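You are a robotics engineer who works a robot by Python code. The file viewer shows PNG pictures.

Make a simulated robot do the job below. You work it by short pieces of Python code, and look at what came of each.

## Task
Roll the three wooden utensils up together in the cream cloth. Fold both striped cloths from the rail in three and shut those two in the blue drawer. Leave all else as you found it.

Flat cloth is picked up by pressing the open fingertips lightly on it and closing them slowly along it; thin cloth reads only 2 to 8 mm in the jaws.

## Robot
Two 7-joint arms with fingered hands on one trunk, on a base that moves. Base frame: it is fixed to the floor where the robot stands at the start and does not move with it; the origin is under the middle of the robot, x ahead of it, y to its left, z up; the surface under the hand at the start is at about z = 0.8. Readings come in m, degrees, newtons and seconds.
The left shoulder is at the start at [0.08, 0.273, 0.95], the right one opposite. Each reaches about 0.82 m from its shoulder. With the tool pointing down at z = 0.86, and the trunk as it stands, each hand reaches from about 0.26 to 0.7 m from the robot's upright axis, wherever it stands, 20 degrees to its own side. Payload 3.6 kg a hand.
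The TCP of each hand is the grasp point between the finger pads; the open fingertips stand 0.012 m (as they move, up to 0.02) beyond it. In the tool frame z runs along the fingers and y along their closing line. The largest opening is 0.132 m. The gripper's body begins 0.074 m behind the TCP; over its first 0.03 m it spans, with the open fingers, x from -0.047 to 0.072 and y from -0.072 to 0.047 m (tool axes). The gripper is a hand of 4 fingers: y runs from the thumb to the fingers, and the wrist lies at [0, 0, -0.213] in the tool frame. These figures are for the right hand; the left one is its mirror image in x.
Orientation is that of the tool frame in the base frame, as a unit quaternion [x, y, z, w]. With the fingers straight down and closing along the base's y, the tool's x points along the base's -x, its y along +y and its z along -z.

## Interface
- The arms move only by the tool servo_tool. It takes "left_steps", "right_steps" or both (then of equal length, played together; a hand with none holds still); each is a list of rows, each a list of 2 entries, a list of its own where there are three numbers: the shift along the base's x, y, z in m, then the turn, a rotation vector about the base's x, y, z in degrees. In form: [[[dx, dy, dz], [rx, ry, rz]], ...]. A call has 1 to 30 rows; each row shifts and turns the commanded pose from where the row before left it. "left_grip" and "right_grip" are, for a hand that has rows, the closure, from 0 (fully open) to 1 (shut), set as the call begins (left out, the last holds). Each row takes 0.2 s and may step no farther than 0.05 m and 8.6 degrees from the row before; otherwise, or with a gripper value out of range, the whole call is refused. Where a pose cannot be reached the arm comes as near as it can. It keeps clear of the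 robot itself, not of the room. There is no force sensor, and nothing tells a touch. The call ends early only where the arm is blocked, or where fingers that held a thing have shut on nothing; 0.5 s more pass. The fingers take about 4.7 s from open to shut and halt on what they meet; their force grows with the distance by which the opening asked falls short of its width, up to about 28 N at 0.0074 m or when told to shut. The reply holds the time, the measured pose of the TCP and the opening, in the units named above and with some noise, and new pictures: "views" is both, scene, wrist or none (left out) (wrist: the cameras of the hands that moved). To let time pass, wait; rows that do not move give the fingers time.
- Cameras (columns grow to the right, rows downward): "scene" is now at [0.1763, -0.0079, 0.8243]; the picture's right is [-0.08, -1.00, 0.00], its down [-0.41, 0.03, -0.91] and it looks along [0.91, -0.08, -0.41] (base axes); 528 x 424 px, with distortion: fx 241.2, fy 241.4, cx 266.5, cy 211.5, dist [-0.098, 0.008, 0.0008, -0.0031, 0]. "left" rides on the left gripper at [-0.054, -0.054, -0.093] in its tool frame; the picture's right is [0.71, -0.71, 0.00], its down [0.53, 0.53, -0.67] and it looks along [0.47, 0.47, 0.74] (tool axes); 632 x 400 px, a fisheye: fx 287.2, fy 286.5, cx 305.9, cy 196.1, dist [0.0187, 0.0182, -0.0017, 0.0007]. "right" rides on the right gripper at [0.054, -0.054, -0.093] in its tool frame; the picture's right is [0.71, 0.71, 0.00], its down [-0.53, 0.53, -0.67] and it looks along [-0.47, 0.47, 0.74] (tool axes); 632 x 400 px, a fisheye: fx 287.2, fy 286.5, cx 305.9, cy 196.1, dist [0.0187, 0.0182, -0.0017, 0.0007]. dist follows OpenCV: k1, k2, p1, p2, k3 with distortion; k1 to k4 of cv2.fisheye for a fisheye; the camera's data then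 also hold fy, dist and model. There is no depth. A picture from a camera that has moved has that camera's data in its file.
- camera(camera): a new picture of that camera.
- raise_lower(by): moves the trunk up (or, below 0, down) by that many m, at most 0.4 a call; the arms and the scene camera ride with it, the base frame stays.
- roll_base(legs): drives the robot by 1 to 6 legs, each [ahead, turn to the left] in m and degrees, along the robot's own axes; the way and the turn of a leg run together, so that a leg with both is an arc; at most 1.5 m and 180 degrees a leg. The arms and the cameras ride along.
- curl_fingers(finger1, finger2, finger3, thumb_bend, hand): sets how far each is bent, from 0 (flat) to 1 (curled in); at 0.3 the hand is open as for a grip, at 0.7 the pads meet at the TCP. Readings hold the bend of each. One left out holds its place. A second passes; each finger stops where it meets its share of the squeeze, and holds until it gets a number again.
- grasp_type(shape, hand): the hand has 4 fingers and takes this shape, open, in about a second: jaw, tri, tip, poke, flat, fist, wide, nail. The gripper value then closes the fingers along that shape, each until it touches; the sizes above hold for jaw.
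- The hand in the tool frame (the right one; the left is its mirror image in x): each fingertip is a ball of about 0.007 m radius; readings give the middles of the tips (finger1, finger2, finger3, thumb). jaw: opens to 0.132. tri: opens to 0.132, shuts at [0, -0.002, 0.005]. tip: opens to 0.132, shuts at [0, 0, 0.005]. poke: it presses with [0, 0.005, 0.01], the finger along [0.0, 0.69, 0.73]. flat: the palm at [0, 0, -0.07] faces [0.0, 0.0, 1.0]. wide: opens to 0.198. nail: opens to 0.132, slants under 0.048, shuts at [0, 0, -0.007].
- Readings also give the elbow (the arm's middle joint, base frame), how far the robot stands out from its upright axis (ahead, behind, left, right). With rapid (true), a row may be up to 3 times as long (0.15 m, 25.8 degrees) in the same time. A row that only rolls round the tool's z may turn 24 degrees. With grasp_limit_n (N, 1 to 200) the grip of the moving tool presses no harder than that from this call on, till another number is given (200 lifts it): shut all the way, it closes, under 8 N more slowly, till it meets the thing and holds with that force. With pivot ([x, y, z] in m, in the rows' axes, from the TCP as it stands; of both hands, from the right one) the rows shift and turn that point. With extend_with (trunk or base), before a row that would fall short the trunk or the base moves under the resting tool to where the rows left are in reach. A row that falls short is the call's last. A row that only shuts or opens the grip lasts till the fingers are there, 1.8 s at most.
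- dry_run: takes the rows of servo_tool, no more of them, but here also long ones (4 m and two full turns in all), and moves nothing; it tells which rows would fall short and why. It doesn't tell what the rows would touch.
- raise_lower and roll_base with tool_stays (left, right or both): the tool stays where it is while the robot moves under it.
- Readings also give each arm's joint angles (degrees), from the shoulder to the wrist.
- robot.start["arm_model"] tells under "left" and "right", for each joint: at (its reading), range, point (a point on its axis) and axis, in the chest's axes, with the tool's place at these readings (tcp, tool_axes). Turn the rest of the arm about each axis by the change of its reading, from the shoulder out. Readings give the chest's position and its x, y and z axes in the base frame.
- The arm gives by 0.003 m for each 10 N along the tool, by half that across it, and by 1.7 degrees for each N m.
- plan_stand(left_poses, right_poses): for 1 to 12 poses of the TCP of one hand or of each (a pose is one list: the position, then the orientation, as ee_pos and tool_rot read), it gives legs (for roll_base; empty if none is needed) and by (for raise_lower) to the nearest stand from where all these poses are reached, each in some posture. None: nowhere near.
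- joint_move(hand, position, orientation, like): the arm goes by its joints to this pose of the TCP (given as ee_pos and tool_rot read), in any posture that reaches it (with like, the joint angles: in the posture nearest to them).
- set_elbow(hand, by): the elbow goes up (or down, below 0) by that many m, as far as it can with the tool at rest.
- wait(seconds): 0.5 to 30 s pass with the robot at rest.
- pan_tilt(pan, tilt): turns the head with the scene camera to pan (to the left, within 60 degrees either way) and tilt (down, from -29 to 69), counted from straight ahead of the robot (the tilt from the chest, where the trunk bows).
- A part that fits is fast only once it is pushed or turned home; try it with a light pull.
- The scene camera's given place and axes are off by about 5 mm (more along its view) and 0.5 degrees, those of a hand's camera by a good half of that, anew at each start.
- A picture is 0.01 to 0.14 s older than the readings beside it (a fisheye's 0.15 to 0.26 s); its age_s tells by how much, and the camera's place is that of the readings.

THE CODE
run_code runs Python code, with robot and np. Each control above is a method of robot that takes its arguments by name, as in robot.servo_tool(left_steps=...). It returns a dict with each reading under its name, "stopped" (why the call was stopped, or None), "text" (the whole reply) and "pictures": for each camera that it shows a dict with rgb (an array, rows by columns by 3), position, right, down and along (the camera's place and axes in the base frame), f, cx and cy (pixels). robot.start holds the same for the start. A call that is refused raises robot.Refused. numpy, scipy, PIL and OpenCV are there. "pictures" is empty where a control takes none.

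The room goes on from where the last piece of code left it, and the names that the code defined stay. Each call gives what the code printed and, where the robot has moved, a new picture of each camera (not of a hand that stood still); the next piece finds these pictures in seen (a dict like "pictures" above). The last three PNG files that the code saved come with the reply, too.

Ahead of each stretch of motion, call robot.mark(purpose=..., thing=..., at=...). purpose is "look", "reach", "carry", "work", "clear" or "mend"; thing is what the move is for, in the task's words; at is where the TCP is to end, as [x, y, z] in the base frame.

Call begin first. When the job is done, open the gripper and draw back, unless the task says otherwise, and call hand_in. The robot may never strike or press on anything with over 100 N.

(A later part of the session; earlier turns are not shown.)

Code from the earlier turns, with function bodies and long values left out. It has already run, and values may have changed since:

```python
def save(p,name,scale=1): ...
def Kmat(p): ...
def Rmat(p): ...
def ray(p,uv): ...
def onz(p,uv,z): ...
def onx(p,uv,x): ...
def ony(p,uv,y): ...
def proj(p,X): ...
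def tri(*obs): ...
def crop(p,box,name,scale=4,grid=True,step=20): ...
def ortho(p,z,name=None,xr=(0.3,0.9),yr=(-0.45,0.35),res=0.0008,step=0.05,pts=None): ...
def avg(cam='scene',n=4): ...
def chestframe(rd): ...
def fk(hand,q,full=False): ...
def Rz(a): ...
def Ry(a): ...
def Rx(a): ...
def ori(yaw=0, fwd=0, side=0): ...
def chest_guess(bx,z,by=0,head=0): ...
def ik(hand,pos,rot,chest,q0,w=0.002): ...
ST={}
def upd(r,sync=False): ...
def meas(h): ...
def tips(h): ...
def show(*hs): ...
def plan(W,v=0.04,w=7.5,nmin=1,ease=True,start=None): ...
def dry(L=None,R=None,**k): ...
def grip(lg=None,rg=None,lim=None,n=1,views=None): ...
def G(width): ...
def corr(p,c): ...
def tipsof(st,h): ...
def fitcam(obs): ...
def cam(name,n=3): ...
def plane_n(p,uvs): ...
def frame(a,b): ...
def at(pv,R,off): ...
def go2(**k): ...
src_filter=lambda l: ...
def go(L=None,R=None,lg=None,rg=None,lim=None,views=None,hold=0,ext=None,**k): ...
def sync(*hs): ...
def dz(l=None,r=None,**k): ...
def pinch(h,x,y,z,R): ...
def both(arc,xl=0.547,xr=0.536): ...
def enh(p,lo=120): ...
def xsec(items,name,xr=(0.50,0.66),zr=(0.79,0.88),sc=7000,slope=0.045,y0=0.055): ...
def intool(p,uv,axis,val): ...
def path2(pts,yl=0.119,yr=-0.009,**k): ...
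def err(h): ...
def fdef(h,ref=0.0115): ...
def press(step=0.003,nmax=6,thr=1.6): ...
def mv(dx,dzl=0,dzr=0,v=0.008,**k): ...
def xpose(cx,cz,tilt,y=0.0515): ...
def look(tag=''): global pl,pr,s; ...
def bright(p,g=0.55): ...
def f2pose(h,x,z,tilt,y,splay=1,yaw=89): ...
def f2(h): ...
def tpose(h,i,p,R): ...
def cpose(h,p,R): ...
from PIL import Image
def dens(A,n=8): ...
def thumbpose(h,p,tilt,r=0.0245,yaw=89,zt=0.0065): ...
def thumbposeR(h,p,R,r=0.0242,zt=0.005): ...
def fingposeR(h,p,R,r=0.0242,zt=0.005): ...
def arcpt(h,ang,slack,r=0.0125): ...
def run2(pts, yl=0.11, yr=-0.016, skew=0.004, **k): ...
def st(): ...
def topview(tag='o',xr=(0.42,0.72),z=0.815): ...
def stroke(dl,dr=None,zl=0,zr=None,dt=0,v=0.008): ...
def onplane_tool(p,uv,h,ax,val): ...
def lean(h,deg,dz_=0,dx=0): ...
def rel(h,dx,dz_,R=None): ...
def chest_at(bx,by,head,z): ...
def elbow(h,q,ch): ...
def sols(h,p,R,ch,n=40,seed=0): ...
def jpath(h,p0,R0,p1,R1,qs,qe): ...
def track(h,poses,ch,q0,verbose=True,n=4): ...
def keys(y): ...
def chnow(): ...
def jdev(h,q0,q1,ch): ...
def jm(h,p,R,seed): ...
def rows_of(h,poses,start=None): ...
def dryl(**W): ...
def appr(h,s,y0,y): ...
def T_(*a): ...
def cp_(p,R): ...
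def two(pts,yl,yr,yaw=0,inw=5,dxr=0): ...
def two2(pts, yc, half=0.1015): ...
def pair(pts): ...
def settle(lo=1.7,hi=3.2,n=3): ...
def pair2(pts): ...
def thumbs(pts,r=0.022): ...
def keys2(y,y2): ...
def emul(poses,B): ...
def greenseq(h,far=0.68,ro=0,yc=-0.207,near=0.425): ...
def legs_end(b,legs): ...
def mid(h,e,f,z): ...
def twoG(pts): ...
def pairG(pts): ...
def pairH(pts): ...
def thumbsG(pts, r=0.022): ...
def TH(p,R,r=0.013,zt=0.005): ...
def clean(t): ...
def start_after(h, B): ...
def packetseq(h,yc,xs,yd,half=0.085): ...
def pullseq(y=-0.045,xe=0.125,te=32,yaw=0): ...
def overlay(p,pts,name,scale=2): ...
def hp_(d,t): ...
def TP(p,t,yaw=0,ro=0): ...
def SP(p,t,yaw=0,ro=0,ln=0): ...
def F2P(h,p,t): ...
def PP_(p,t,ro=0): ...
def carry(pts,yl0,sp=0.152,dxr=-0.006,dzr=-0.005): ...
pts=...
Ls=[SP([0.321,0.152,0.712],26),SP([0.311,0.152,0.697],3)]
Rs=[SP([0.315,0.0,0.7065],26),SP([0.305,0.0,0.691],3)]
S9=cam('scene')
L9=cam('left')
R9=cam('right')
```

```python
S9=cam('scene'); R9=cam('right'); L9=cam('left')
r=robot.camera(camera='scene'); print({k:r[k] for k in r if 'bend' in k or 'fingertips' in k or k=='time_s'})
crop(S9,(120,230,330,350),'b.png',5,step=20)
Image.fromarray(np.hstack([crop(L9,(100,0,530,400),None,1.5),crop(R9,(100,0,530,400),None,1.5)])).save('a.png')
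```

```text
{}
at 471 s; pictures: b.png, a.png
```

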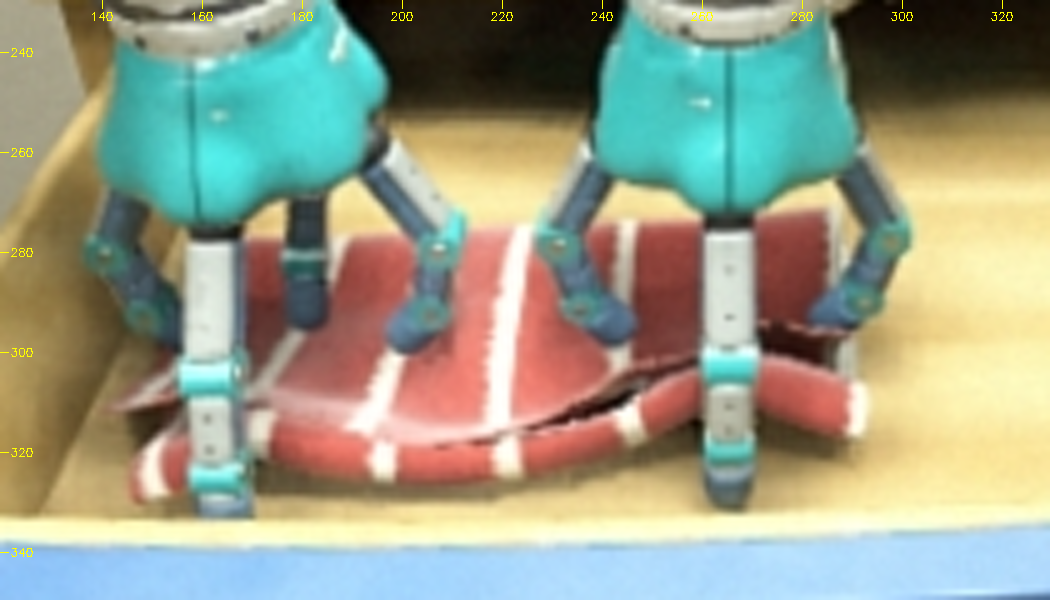

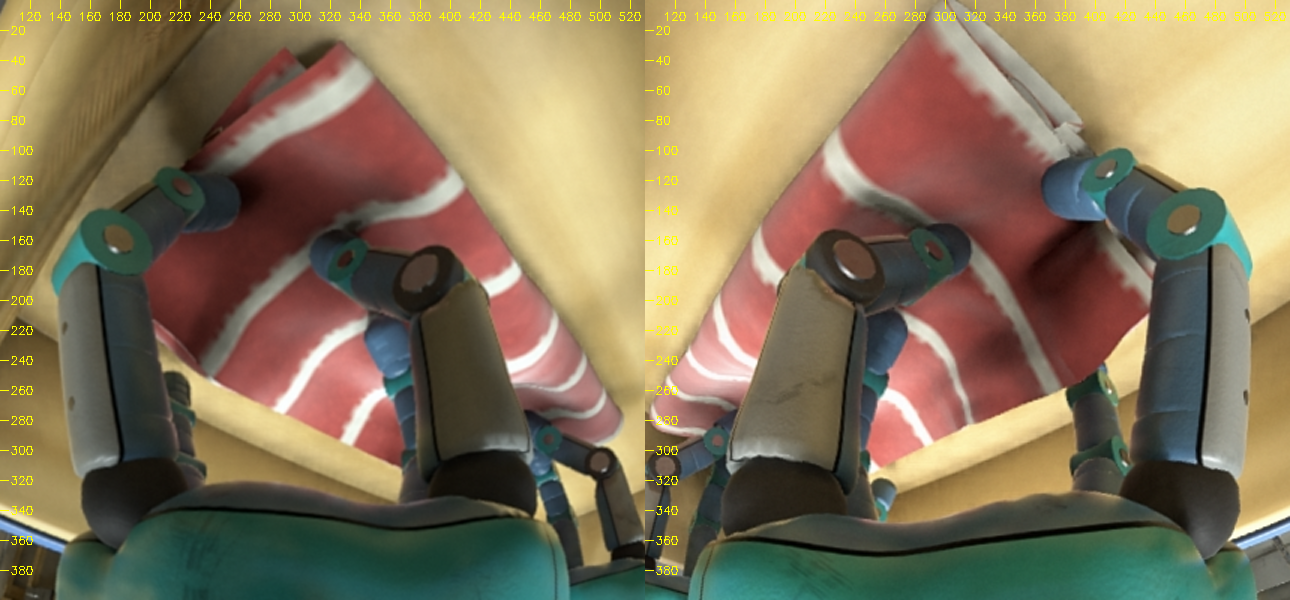

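```python
upd(robot.curl_fingers(finger2=0.15,hand='right'))
show('right'); print(tips('right'))
S9=cam('scene'); R9=cam('right')
crop(S9,(120,230,330,350),'b.png',5,step=20)
```

```text
right pos [0.306  0.002  0.7044] err mm [-0.1  1.   0.3] deg [0.1 0.2 0. ] w 0.0216 fingers bend [0.53, 0.15, 0.52, 0.68] 
   q [67.8, 23.2, -83.0, 74.5, 73.6, -71.8, -103.8] elbow [0.2162, -0.254, 1.018] 
   tips(tool) [[0.0354, -0.0002, 0.0042], [-0.0002, 0.0883, -0.0031], [-0.0362, 0.0007, 0.0054], [0.0001, -0.0075, 0.0053]]
t 472.1 stopped None chest [-0.1535, 0.0103, 1.1255] base [-0.1605, 0.0067, 8.6]
[[ 0.3055 -0.0334  0.7002]
 [ 0.2178  0.0037  0.7094]
 [ 0.3058  0.0382  0.6991]
 [ 0.3134  0.0018  0.6989]]
at 472 s; pictures: scene, b.png
```

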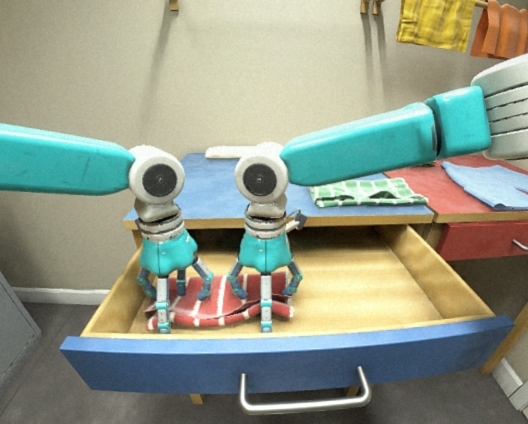

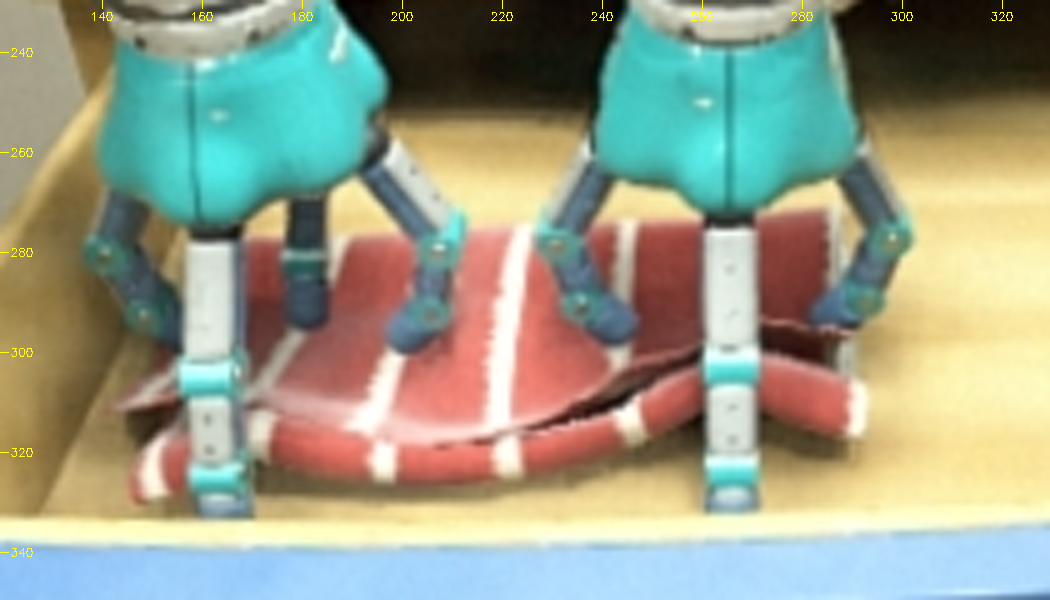

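```python
Ls=[SP([0.313,0.151,0.73],0),SP([0.33,0.135,0.80],8),SP([0.37,0.115,0.87],16)]; Rs=[SP([0.307,0.001,0.724],0),SP([0.335,-0.017,0.795],8),SP([0.39,-0.04,0.865],16)]
print(clean(dryl(left=Ls,right=Rs)))
go(L=Ls,R=Rs,v=[0.012,0.03,0.03])
show()
S9=cam('scene'); R9=cam('right'); L9=cam('left')
crop(S9,(120,230,330,350),'b.png',5,step=20)
a=ortho(L9,0.70,None,xr=(0.2,0.45),yr=(-0.1,0.25),res=0.0006,step=0.02); b=ortho(R9,0.695,None,xr=(0.2,0.45),yr=(-0.10,0.25),res=0.0006,step=0.02)
Image.fromarray(np.hstack([a,b])).save('a.png')
```

```text
every row is in reach
left pos [0.3688 0.1151 0.876 ] err mm [0.3 0.1 0.6] deg [-0.1  0.2  0.1] w 0.0227 fingers bend [0.52, 0.25, 0.52, 0.68] 
   q [87.9, 25.2, -81.3, 79.1, 75.3, -73.8, -115.4] elbow [0.151, 0.353, 1.1279] 
   tips(tool) [[-0.0366, 0.0003, 0.0046], [0.0007, 0.0779, 0.0033], [0.0357, 0.0004, 0.0046], [0.0003, -0.0106, 0.0053]]
right pos [ 0.3894 -0.0389  0.8708] err mm [0.9 1.1 0.4] deg [ 0.   0.1 -0.1] w 0.0221 fingers bend [0.52, 0.15, 0.52, 0.68] 
   q [81.7, 39.2, -78.3, 91.2, 70.9, -78.5, -99.5] elbow [0.2362, -0.31, 1.1198] 
   tips(tool) [[0.0354, -0.0002, 0.0042], [-0.0002, 0.0883, -0.0031], [-0.0362, 0.0007, 0.0054], [0.0002, -0.0099, 0.0048]]
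t 474.6 stopped None chest [-0.153, 0.0103, 1.1237] base [-0.1606, 0.0067, 8.6]
at 475 s; pictures: scene, right, left, b.png, a.png
```

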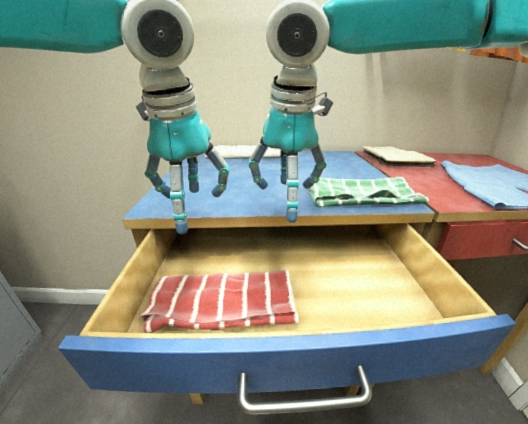

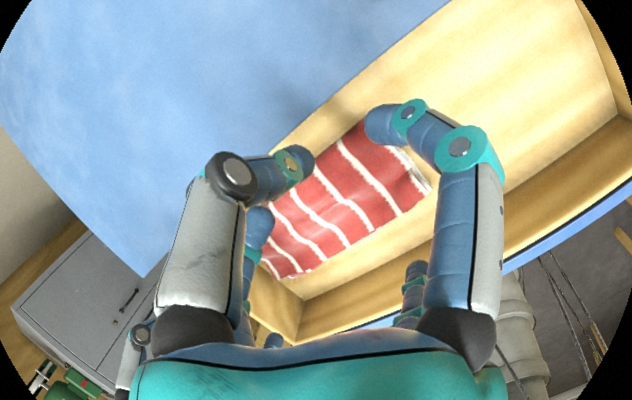

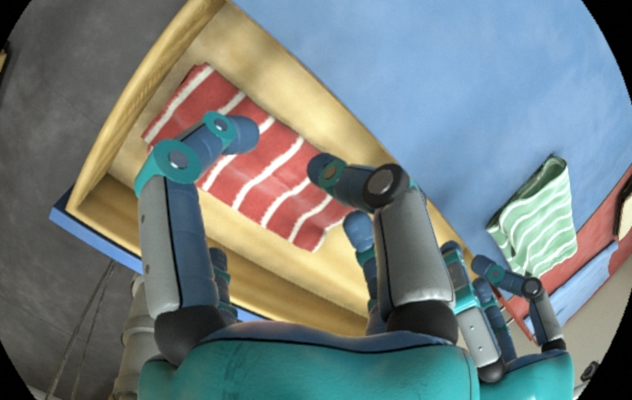

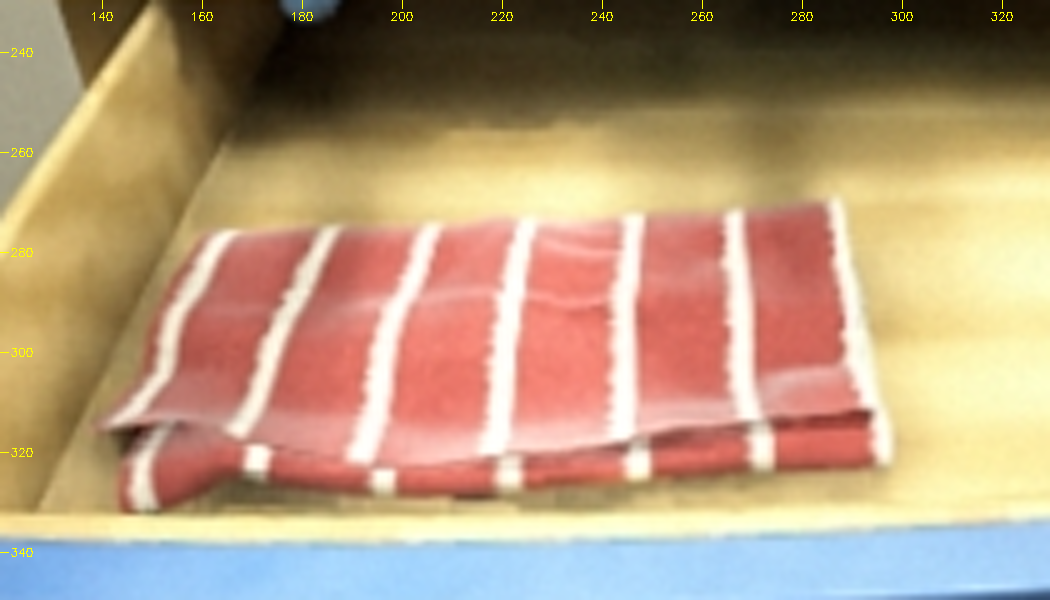

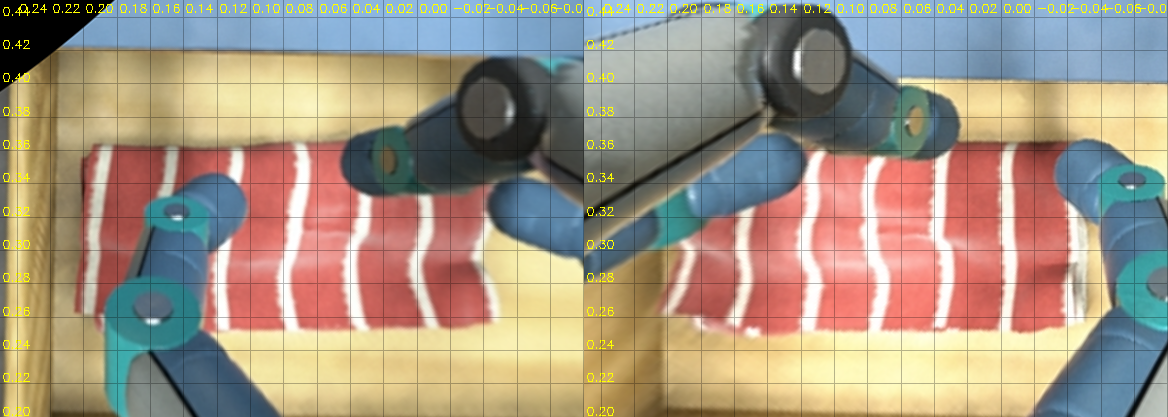

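```python
R9=cam('right',5); L9=cam('left',5)
crop(R9,(330,110,450,240),'a.png',8,step=20)
crop(L9,(125,50,255,190),'b.png',7,step=20)
crop(L9,(260,160,370,270),'c.png',8,step=20)
```

```text
at 475 s; pictures: a.png, b.png, c.png
```

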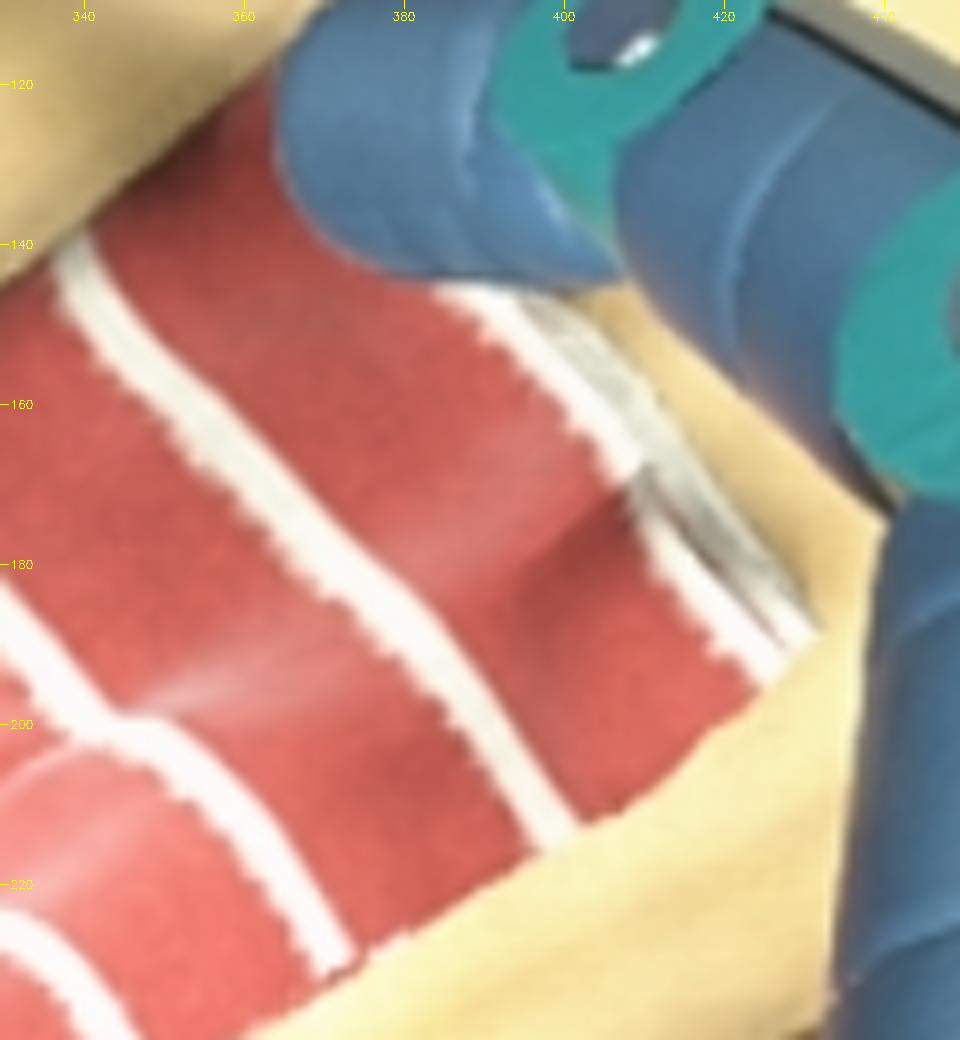

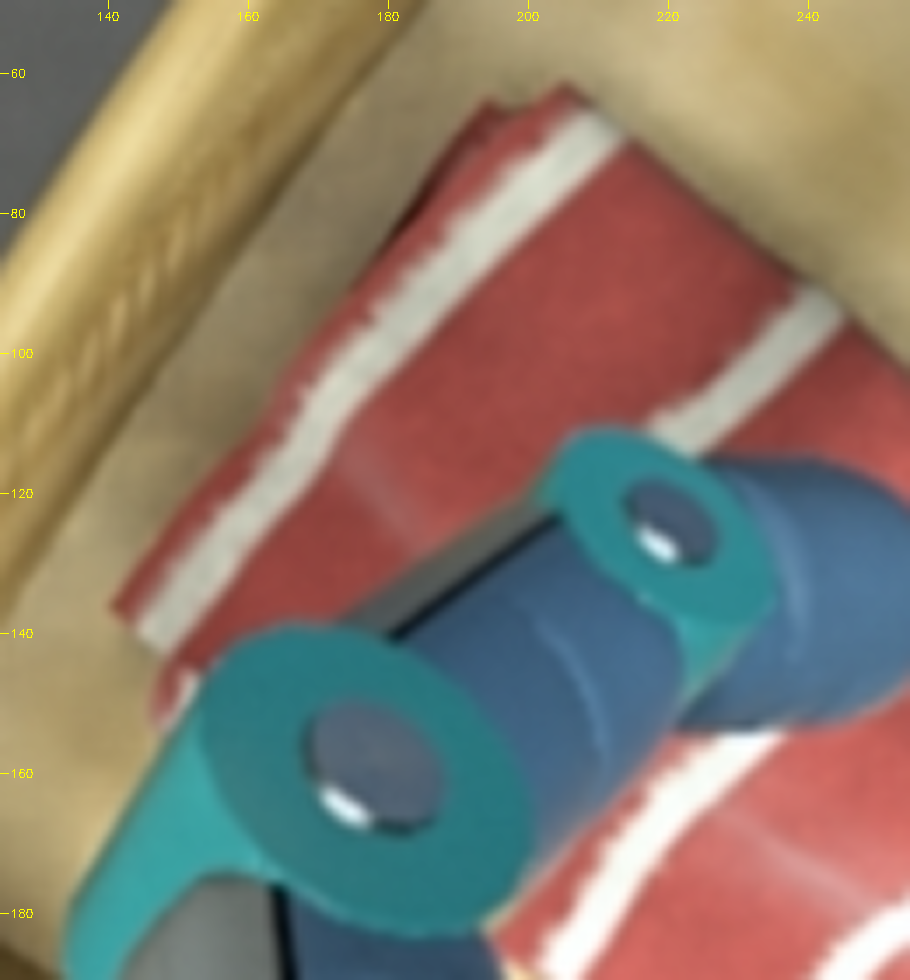

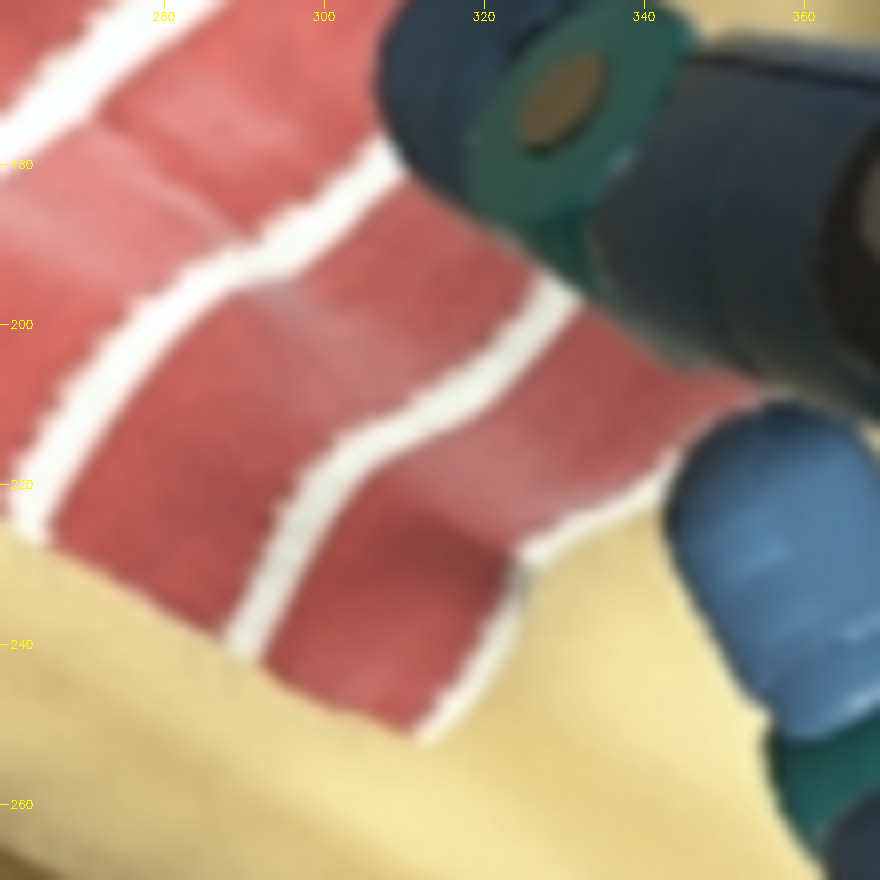

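```python
print('free edge s6',T_((S9,(268.5,313)),(R9,(399,215)),(L9,(290,241))))
print('free edge s5',T_((S9,(244,317.5)),(R9,(371,230)),(L9,(263,226))))
print('free corner',T_((S9,(293,311)),(R9,(426,194)),(L9,(313,252))))
print('crease corner',T_((S9,(297,319)),(R9,(432,188))))
print('far s6',T_((S9,(266.5,271.5)),(R9,(338,139))))
print('far left',T_((S9,(165,275.5)),(L9,(210,66))))
print('left free corner',T_((S9,(139,315.5)),(L9,(140.5,136))))
for z in (0.695,0.70,0.705): print(z,onz(S9,[(148,331),(196,328),(247,325),(296,322)],z).round(3).tolist())
```

```text
free edge s6 (array([ 0.2598, -0.004 ,  0.7089]), array([0.0015, 0.0015, 0.0006]))
free edge s5 (array([0.2576, 0.0349, 0.7039]), array([0.001 , 0.0023, 0.0023]))
free corner (array([ 0.2624, -0.0423,  0.7074]), array([0.0007, 0.001 , 0.0008]))
crease corner (array([ 0.2574, -0.0493,  0.6939]), array([0.001, 0.001]))
far s6 (array([ 0.3658, -0.0069,  0.699 ]), array([0.0016, 0.0016]))
far left (array([0.3624, 0.189 , 0.7008]), array([0.0014, 0.0014]))
left free corner (array([0.2659, 0.2041, 0.7045]), array([0.0007, 0.0007]))
0.695 [[0.244, 0.184, 0.695], [0.248, 0.11, 0.695], [0.251, 0.031, 0.695], [0.251, -0.046, 0.695]]
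0.7 [[0.241, 0.181, 0.7], [0.245, 0.109, 0.7], [0.247, 0.031, 0.7], [0.248, -0.045, 0.7]]
0.705 [[0.237, 0.179, 0.705], [0.241, 0.107, 0.705], [0.243, 0.031, 0.705], [0.244, -0.044, 0.705]]
at 475 s; pictures: none, as the robot has not moved
```

```python
def gseq(h,yw=0,t0=22):
    y0=-0.145 if h=='left' else -0.293; s=0.058; d=0 if h=='left' else -0.007
    K=[SP([0.483+d,y0,0.85],t0,yw),SP([0.483+d,y0,0.81],t0,yw),SP([0.45+d,y0+0.03,0.81],42,yw),SP([0.404+d,y0+s,0.81],61,yw),SP([0.36+d,y0+s,0.79],60,yw),SP([0.325+d,y0+s,0.735],47,yw),SP([0.30+d,y0+s,0.705],0,yw),SP([0.32+d,y0+s,0.85],8,yw)]
    return K
for B in [(-0.135,0.005,-12),(-0.135,0.005,-16),(-0.135,0.005,-20),(-0.12,0.005,-14),(-0.10,0.005,-14),(-0.16,0.007,-16)]:
    print(B,clean(dryl(left=emul(gseq('left'),B),right=emul(gseq('right'),B))))
B=(-0.12,0.005,-14)
for h in('left','right'): track(h,emul(gseq(h),B),chnow(),ST[h+'_joint angles'])
```

```text
(-0.135, 0.005, -12) left hand would fall short: row 1, 2 (row 1: the arm would meet the robot's body; short by 0.006 m and 1.0 degrees; another posture of the arm reaches the last pose)
(-0.135, 0.005, -16) every row is in reach
(-0.135, 0.005, -20) every row is in reach
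(-0.12, 0.005, -14) every row is in reach
(-0.1, 0.005, -14) every row is in reach
(-0.16, 0.007, -16) left hand would fall short: row 2 (row 2: the arm would meet the robot's body; short by 0.04 m and 1.0 degrees; another posture of the arm reaches the last pose)
   l [0.452 0.099 0.855] [  90.    4.  -83.   39.   72.  -71. -110.] 0.0 0.0 [0.15 0.24 1.1 ]
   l [0.452 0.099 0.815] [  86.    0.  -84.   33.   71.  -67. -112.] 0.0 0.0 [0.15 0.23 1.08]
   l [0.408 0.114 0.814] [ 86.  13. -96.  72.  45. -73. -74.] 0.0 0.0 [0.15 0.29 1.09]
   l [0.354 0.121 0.813] [  84.   11. -106.   88.   26.  -91.  -52.] 0.0 0.0 [0.15 0.29 1.07]
   l [0.313 0.104 0.793] [  82.    8. -107.   91.   25.  -96.  -49.] 0.0 0.0 [0.15 0.28 1.06]
   l [0.282 0.091 0.739] [  77.    8. -105.   89.   30.  -89.  -51.] 0.0 0.0 [0.14 0.28 1.03]
   l [0.263 0.083 0.711] [ 71.  15. -85.  74.  72. -73. -91.] 0.0 0.0 [0.13 0.32 1.02]
   l [0.28  0.091 0.856] [ 84.  23. -79.  90.  76. -85. -83.] 0.0 0.0 [0.15 0.35 1.1 ]
   r [ 0.502 -0.04   0.855] [  80.   33.  -77.   63.   74.  -62. -144.] 0.0 0.0 [ 0.24 -0.28  1.1 ]
   r [ 0.502 -0.04   0.815] [  77.   31.  -78.   59.   73.  -59. -145.] 0.0 0.0 [ 0.23 -0.28  1.08]
   r [ 0.459 -0.026  0.814] [  67.   39.  -77.   89.   35.  -54. -112.] 0.0 0.0 [ 0.22 -0.34  1.05]
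   r [ 0.404 -0.018  0.813] [ 53.  40. -75. 104.  -4. -60. -93.] 0.0 0.0 [ 0.18 -0.37  0.98]
   r [ 0.364 -0.035  0.793] [ 48.  42. -77. 111.  -8. -64. -92.] 0.0 0.0 [ 0.16 -0.38  0.97]
   r [ 0.332 -0.048  0.739] [ 48.  42. -80. 110.   4. -64. -95.] 0.0 0.0 [ 0.16 -0.38  0.97]
   r [ 0.313 -0.056  0.711] [  61.   32.  -75.   84.   67.  -76. -129.] 0.0 0.0 [ 0.2  -0.31  1.  ]
   r [ 0.331 -0.049  0.856] [  71.   41.  -68.  100.   72.  -85. -122.] 0.0 0.0 [ 0.22 -0.34  1.07]
at 475 s; pictures: scene
```

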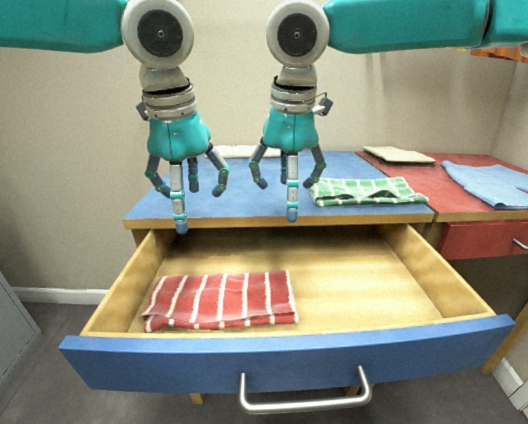

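```python
robot.mark(purpose='reach',thing='folded green striped cloth',at=[0.48,-0.22,0.815])
upd(robot.curl_fingers(finger2=0.0,thumb_bend=0.65,hand='left'))
upd(robot.curl_fingers(finger2=0.0,thumb_bend=0.65,hand='right'))
r=upd(robot.roll_base(legs=[[0.051,-23.6]]),sync=True); print(r['stopped'])
show()
S10=cam('scene'); R10=cam('right',5); L10=cam('left',5)
Ls=[SP([0.482,-0.147,0.852],22)]; Rs=[SP([0.476,-0.295,0.846],22)]
print(clean(dryl(left=Ls,right=Rs)))
Image.fromarray(crop(R10,(0,0,632,400),None,2,step=40)).save('a.png')
Image.fromarray(crop(L10,(0,0,632,400),None,2,step=40)).save('b.png')
```

```text
None
left pos [ 0.4181 -0.0879  0.8756] err mm [0. 0. 0.] deg [0. 0. 0.] w 0.0241 fingers bend [0.52, 0.0, 0.52, 0.65] 
   q [87.9, 25.1, -81.3, 79.1, 75.2, -73.8, -115.3] elbow [0.3142, 0.217, 1.128] 
   tips(tool) [[-0.0366, 0.0003, 0.0046], [-0.0001, 0.1012, -0.0137], [0.0357, 0.0004, 0.0046], [-0.0006, -0.0148, 0.0046]]
right pos [ 0.3749 -0.2373  0.8705] err mm [0. 0. 0.] deg [0. 0. 0.] w 0.0238 fingers bend [0.52, 0.02, 0.52, 0.65] 
   q [81.6, 39.3, -78.3, 91.3, 71.0, -78.7, -99.5] elbow [0.1272, -0.4251, 1.1202] 
   tips(tool) [[0.0354, -0.0002, 0.0042], [-0.0003, 0.0981, -0.0107], [-0.0362, 0.0007, 0.0054], [-0.0006, -0.0154, 0.0052]]
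t 479.1 stopped None chest [-0.1019, 0.024, 1.1235] base [-0.1096, 0.0265, -14.7]
every row is in reach
at 479 s; pictures: scene, right, left, a.png, b.png
```

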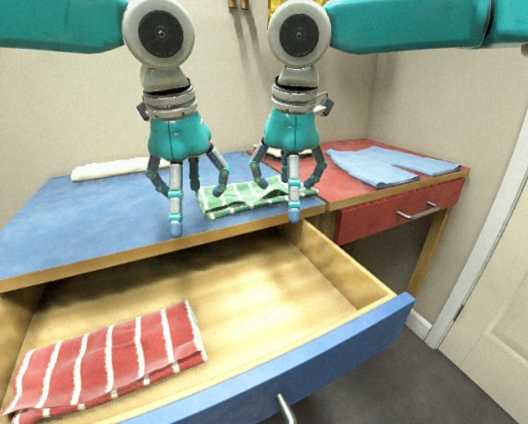

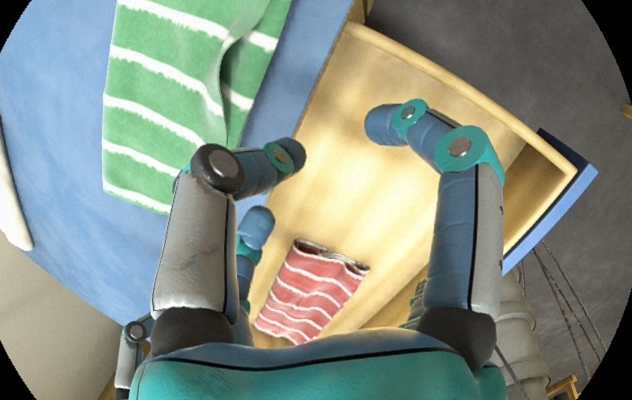

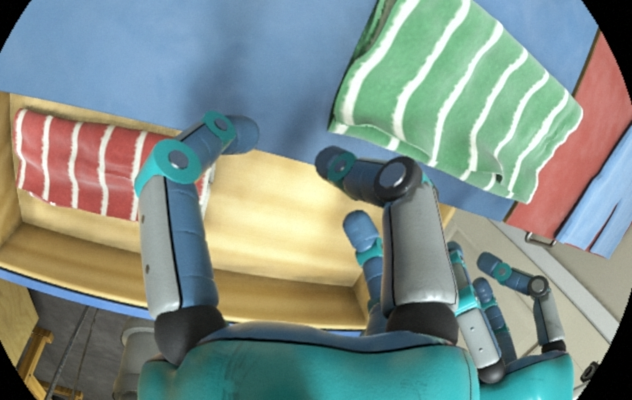

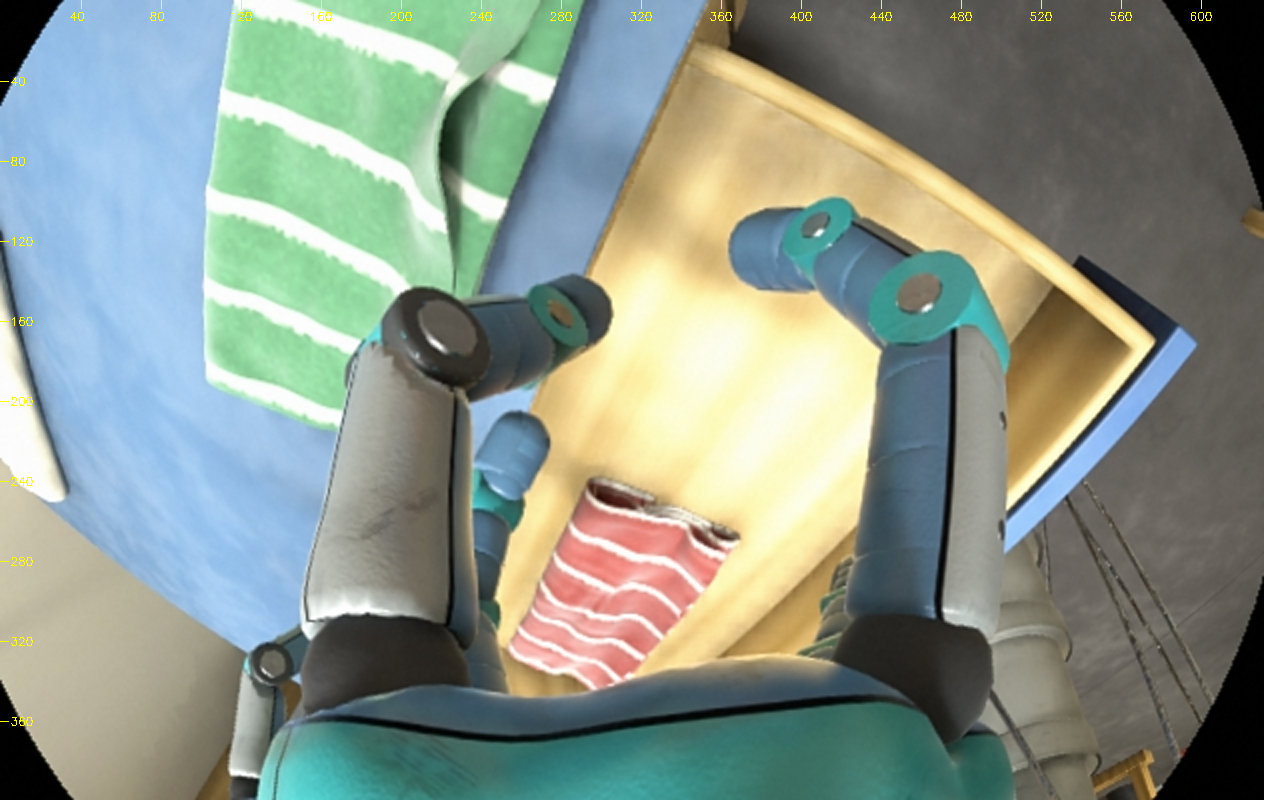

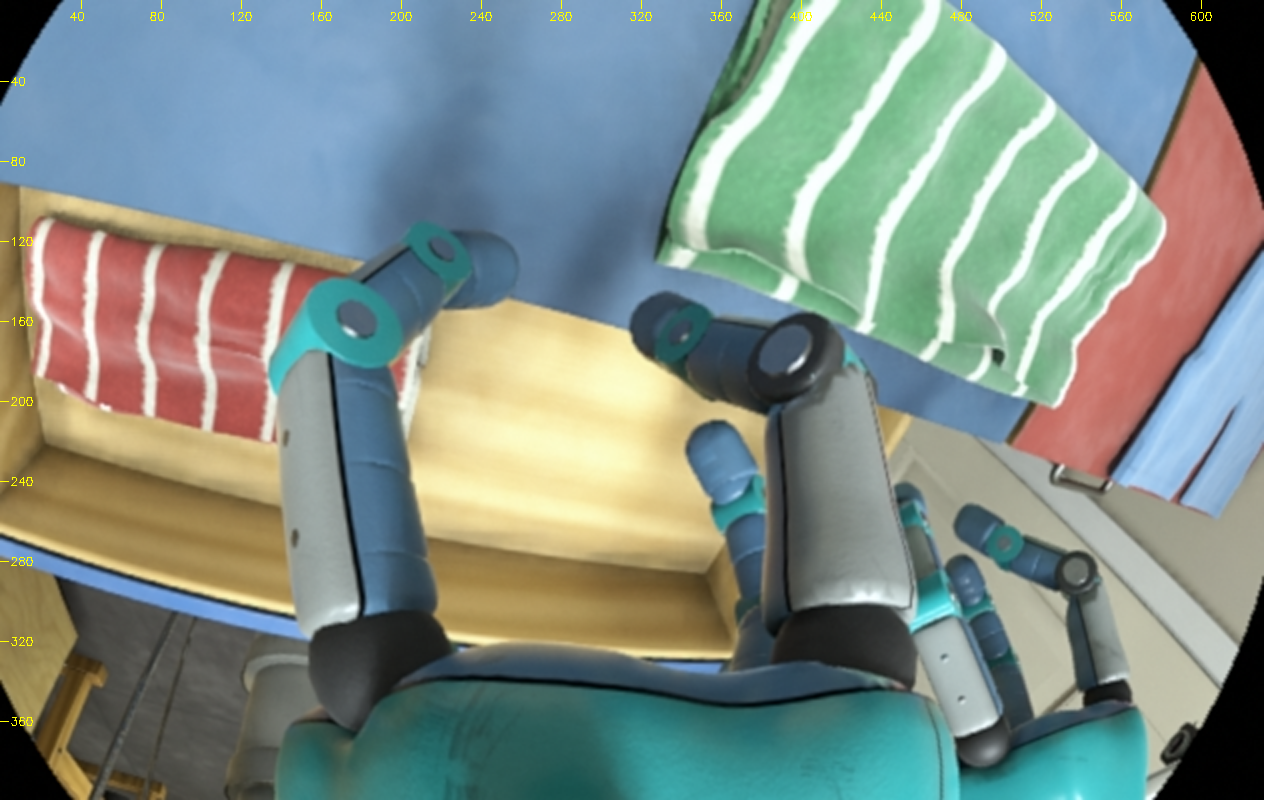

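```python
R10=cam('right',8)
crop(R10,(280,225,385,300),'a.png',10,step=20)
a=ortho(R10,0.759,None,xr=(0.14,0.45),yr=(-0.36,-0.2),res=0.0006,step=0.02)
b=ortho(R10,0.686,None,xr=(0.14,0.45),yr=(-0.36,0.05),res=0.0006,step=0.02)
Image.fromarray(np.hstack([a,b])).save('b.png')
a=ortho(L10,0.813,None,xr=(0.38,0.6),yr=(-0.3,-0.06),res=0.0005,step=0.02); b=ortho(R10,0.807,None,xr=(0.38,0.6),yr=(-0.38,-0.08),res=0.0005,step=0.02)
Image.fromarray(np.hstack([a,b])).save('c.png')
print('edge L',onz(L10,[(0,90),(175,130),(260,149),(310,163),(502,221)],0.8015).round(4).tolist())
print('edge R',onz(R10,[(352,0),(335,43),(292,138),(265,202)],0.7955).round(4).tolist())
```

```text
edge L [[0.4103, 0.1254, 0.8015], [0.4063, -0.0167, 0.8015], [0.4068, -0.0742, 0.8015], [0.4057, -0.1106, 0.8015], [0.4017, -0.3505, 0.8015]]
edge R [[0.3975, -0.3172, 0.7955], [0.3965, -0.2893, 0.7955], [0.3985, -0.2212, 0.7955], [0.4001, -0.1634, 0.7955]]
at 479 s; pictures: a.png, b.png, c.png
```

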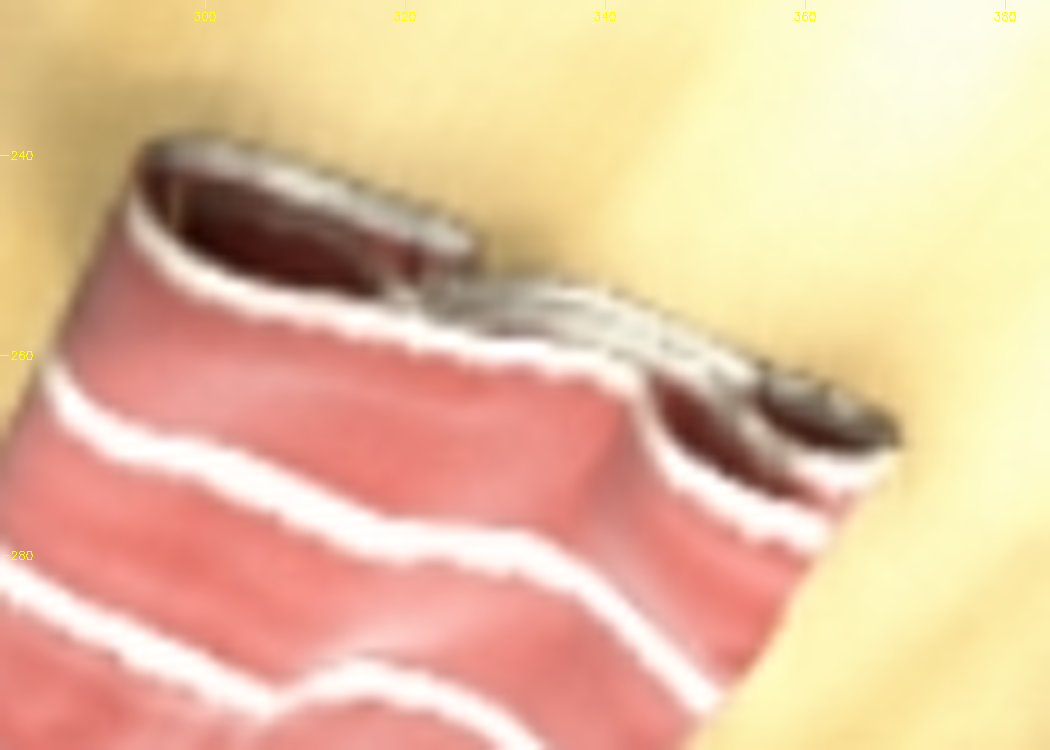

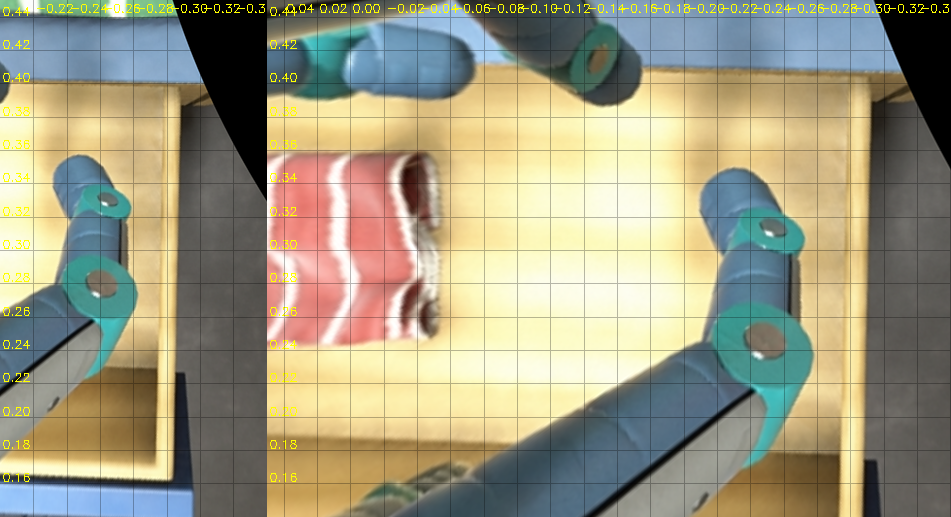

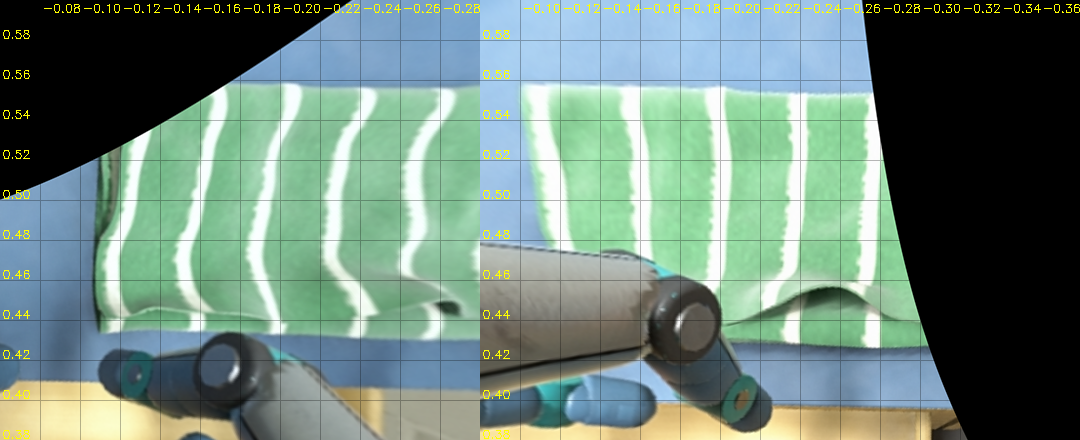

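```python
print(clean(dryl(left=gseq('left'),right=gseq('right'))))
Ls=[SP([0.479,-0.147,0.848],23)]; Rs=[SP([0.472,-0.293,0.842],23)]
go(L=Ls,R=Rs,v=0.025,w=6)
show(); print(tips('left'),tips('right'))
S9=cam('scene'); L9=cam('left'); R9=cam('right')
a=ortho(L9,0.812,None,xr=(0.37,0.60),yr=(-0.28,-0.06),res=0.0004,step=0.02,pts=tips('left')); b=ortho(R9,0.806,None,xr=(0.37,0.60),yr=(-0.39,-0.17),res=0.0004,step=0.02,pts=tips('right'))
Image.fromarray(np.hstack([a,b])).save('a.png')
```

```text
every row is in reach
left pos [ 0.4772 -0.1468  0.8527] err mm [ 0.4  0.2 -0.5] deg [0.  0.1 0.2] w 0.0241 fingers bend [0.52, 0.0, 0.52, 0.65] 
   q [89.7, 2.5, -82.4, 39.9, 69.7, -72.2, -106.4] elbow [0.2641, 0.1071, 1.102] 
   tips(tool) [[-0.0366, 0.0003, 0.0046], [-0.0001, 0.1012, -0.0137], [0.0357, 0.0004, 0.0046], [-0.0006, -0.0148, 0.0046]]
right pos [ 0.4706 -0.2926  0.8477] err mm [0.8 0.4 0.5] deg [ 0.1 -0.2 -0. ] w 0.0238 fingers bend [0.52, 0.02, 0.52, 0.65] 
   q [78.0, 36.6, -76.7, 68.1, 72.5, -60.8, -142.4] elbow [0.1289, -0.4181, 1.0959] 
   tips(tool) [[0.0354, -0.0002, 0.0042], [-0.0003, 0.0981, -0.0107], [-0.0362, 0.0007, 0.0054], [-0.0006, -0.0154, 0.0052]]
t 481.3 stopped None chest [-0.1017, 0.0239, 1.1235] base [-0.1096, 0.0265, -14.7]
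[[ 0.4792 -0.1102  0.8486]
 [ 0.3787 -0.1452  0.8259]
 [ 0.4782 -0.1825  0.8481]
 [ 0.4926 -0.1464  0.8542]] [[ 0.4718 -0.328   0.8436]
 [ 0.3762 -0.2904  0.8189]
 [ 0.4727 -0.2564  0.8428]
 [ 0.4868 -0.2923  0.849 ]]
at 481 s; pictures: scene, right, left, a.png
```

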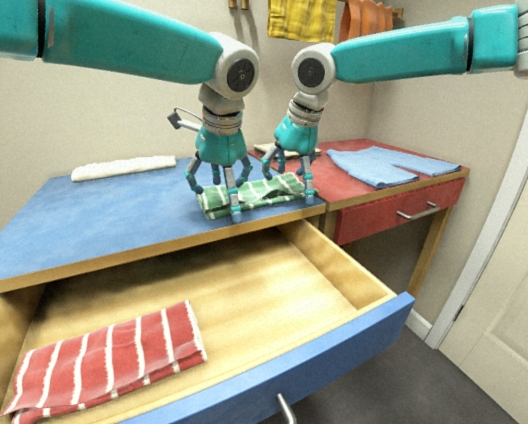

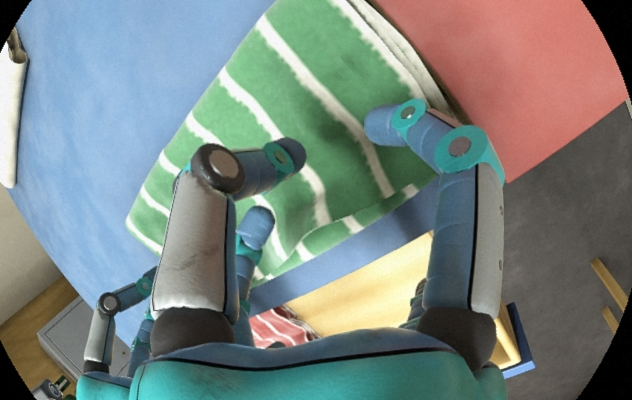

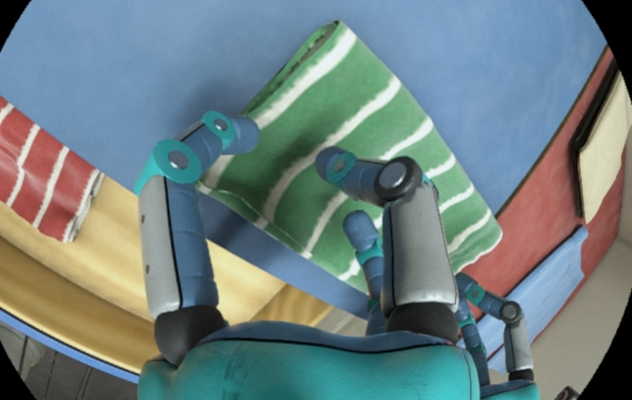

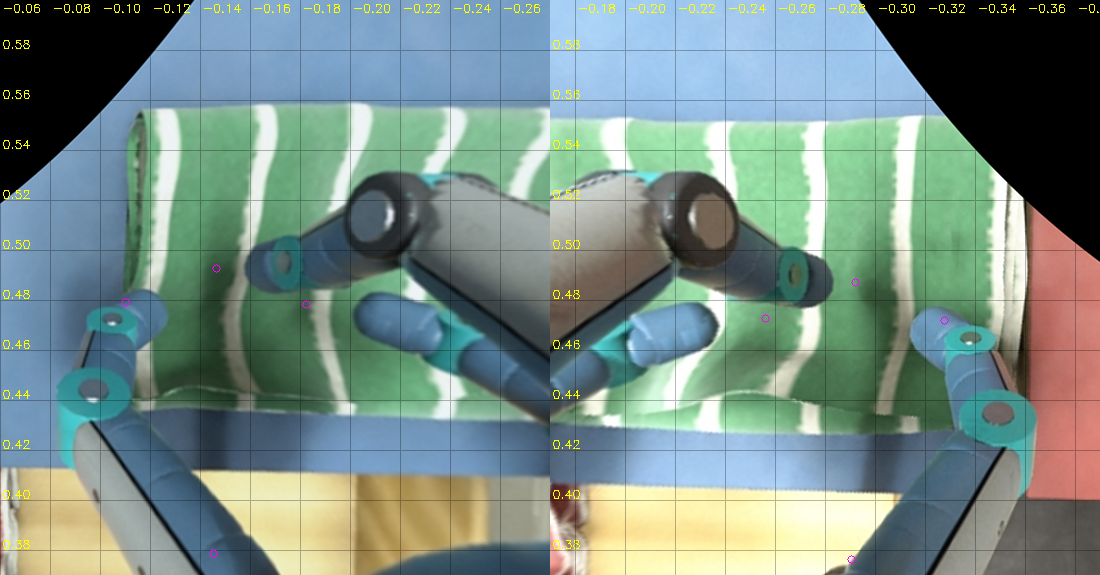

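```python
zl,zr=0.8115,0.8045
go(L=[SP([0.478,-0.154,zl],23)],R=[SP([0.471,-0.296,zr],23)],v=0.009)
print(err('left'),err('right'))
for i in range(3):
    dl=-0.002 if err('left')<1.2 else None; dr=-0.002 if err('right')<1.6 else None
    if dl is None and dr is None: break
    dz(dl,dr); zl+=dl or 0; zr+=dr or 0
show(); print(tips('left'),tips('right'),zl,zr)
```

```text
1.2451728206662738 1.2451728206662738
{'right': ([0.4692, -0.2969, 0.81], np.float64(2.3))}
left pos [ 0.4765 -0.1537  0.818 ] err mm [0.7 0.3 1.3] deg [ 0.1 -0.   0. ] w 0.0246 fingers bend [0.52, 0.0, 0.52, 0.65] 
   q [87.0, -3.9, -82.7, 29.1, 68.5, -68.2, -110.3] elbow [0.2429, 0.0849, 1.08] 
   tips(tool) [[-0.0372, -0.0006, 0.0048], [-0.0001, 0.1012, -0.0137], [0.0357, 0.0004, 0.0046], [-0.0006, -0.0148, 0.0046]]
right pos [ 0.4692 -0.2969  0.81  ] err mm [ 0.4 -0.9  2.3] deg [ 0.  -0.3  0.1] w 0.0232 fingers bend [0.53, 0.02, 0.52, 0.65] 
   q [74.7, 34.6, -77.5, 65.0, 70.4, -57.3, -143.3] elbow [0.1282, -0.4129, 1.075] 
   tips(tool) [[0.0348, 0.0001, 0.0043], [-0.0003, 0.0981, -0.0107], [-0.0362, 0.0007, 0.0054], [-0.0006, -0.0154, 0.0052]]
t 484.1 stopped None chest [-0.1024, 0.0242, 1.1235] base [-0.1096, 0.0265, -14.7]
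[[ 0.4795 -0.1165  0.8141]
 [ 0.378  -0.1518  0.7911]
 [ 0.4774 -0.1894  0.8133]
 [ 0.4919 -0.1534  0.8196]] [[ 0.4703 -0.3317  0.8058]
 [ 0.3749 -0.295   0.7811]
 [ 0.4712 -0.2607  0.805 ]
 [ 0.4854 -0.2965  0.8113]] 0.8115 0.8025
at 484 s; pictures: scene, right, left
```

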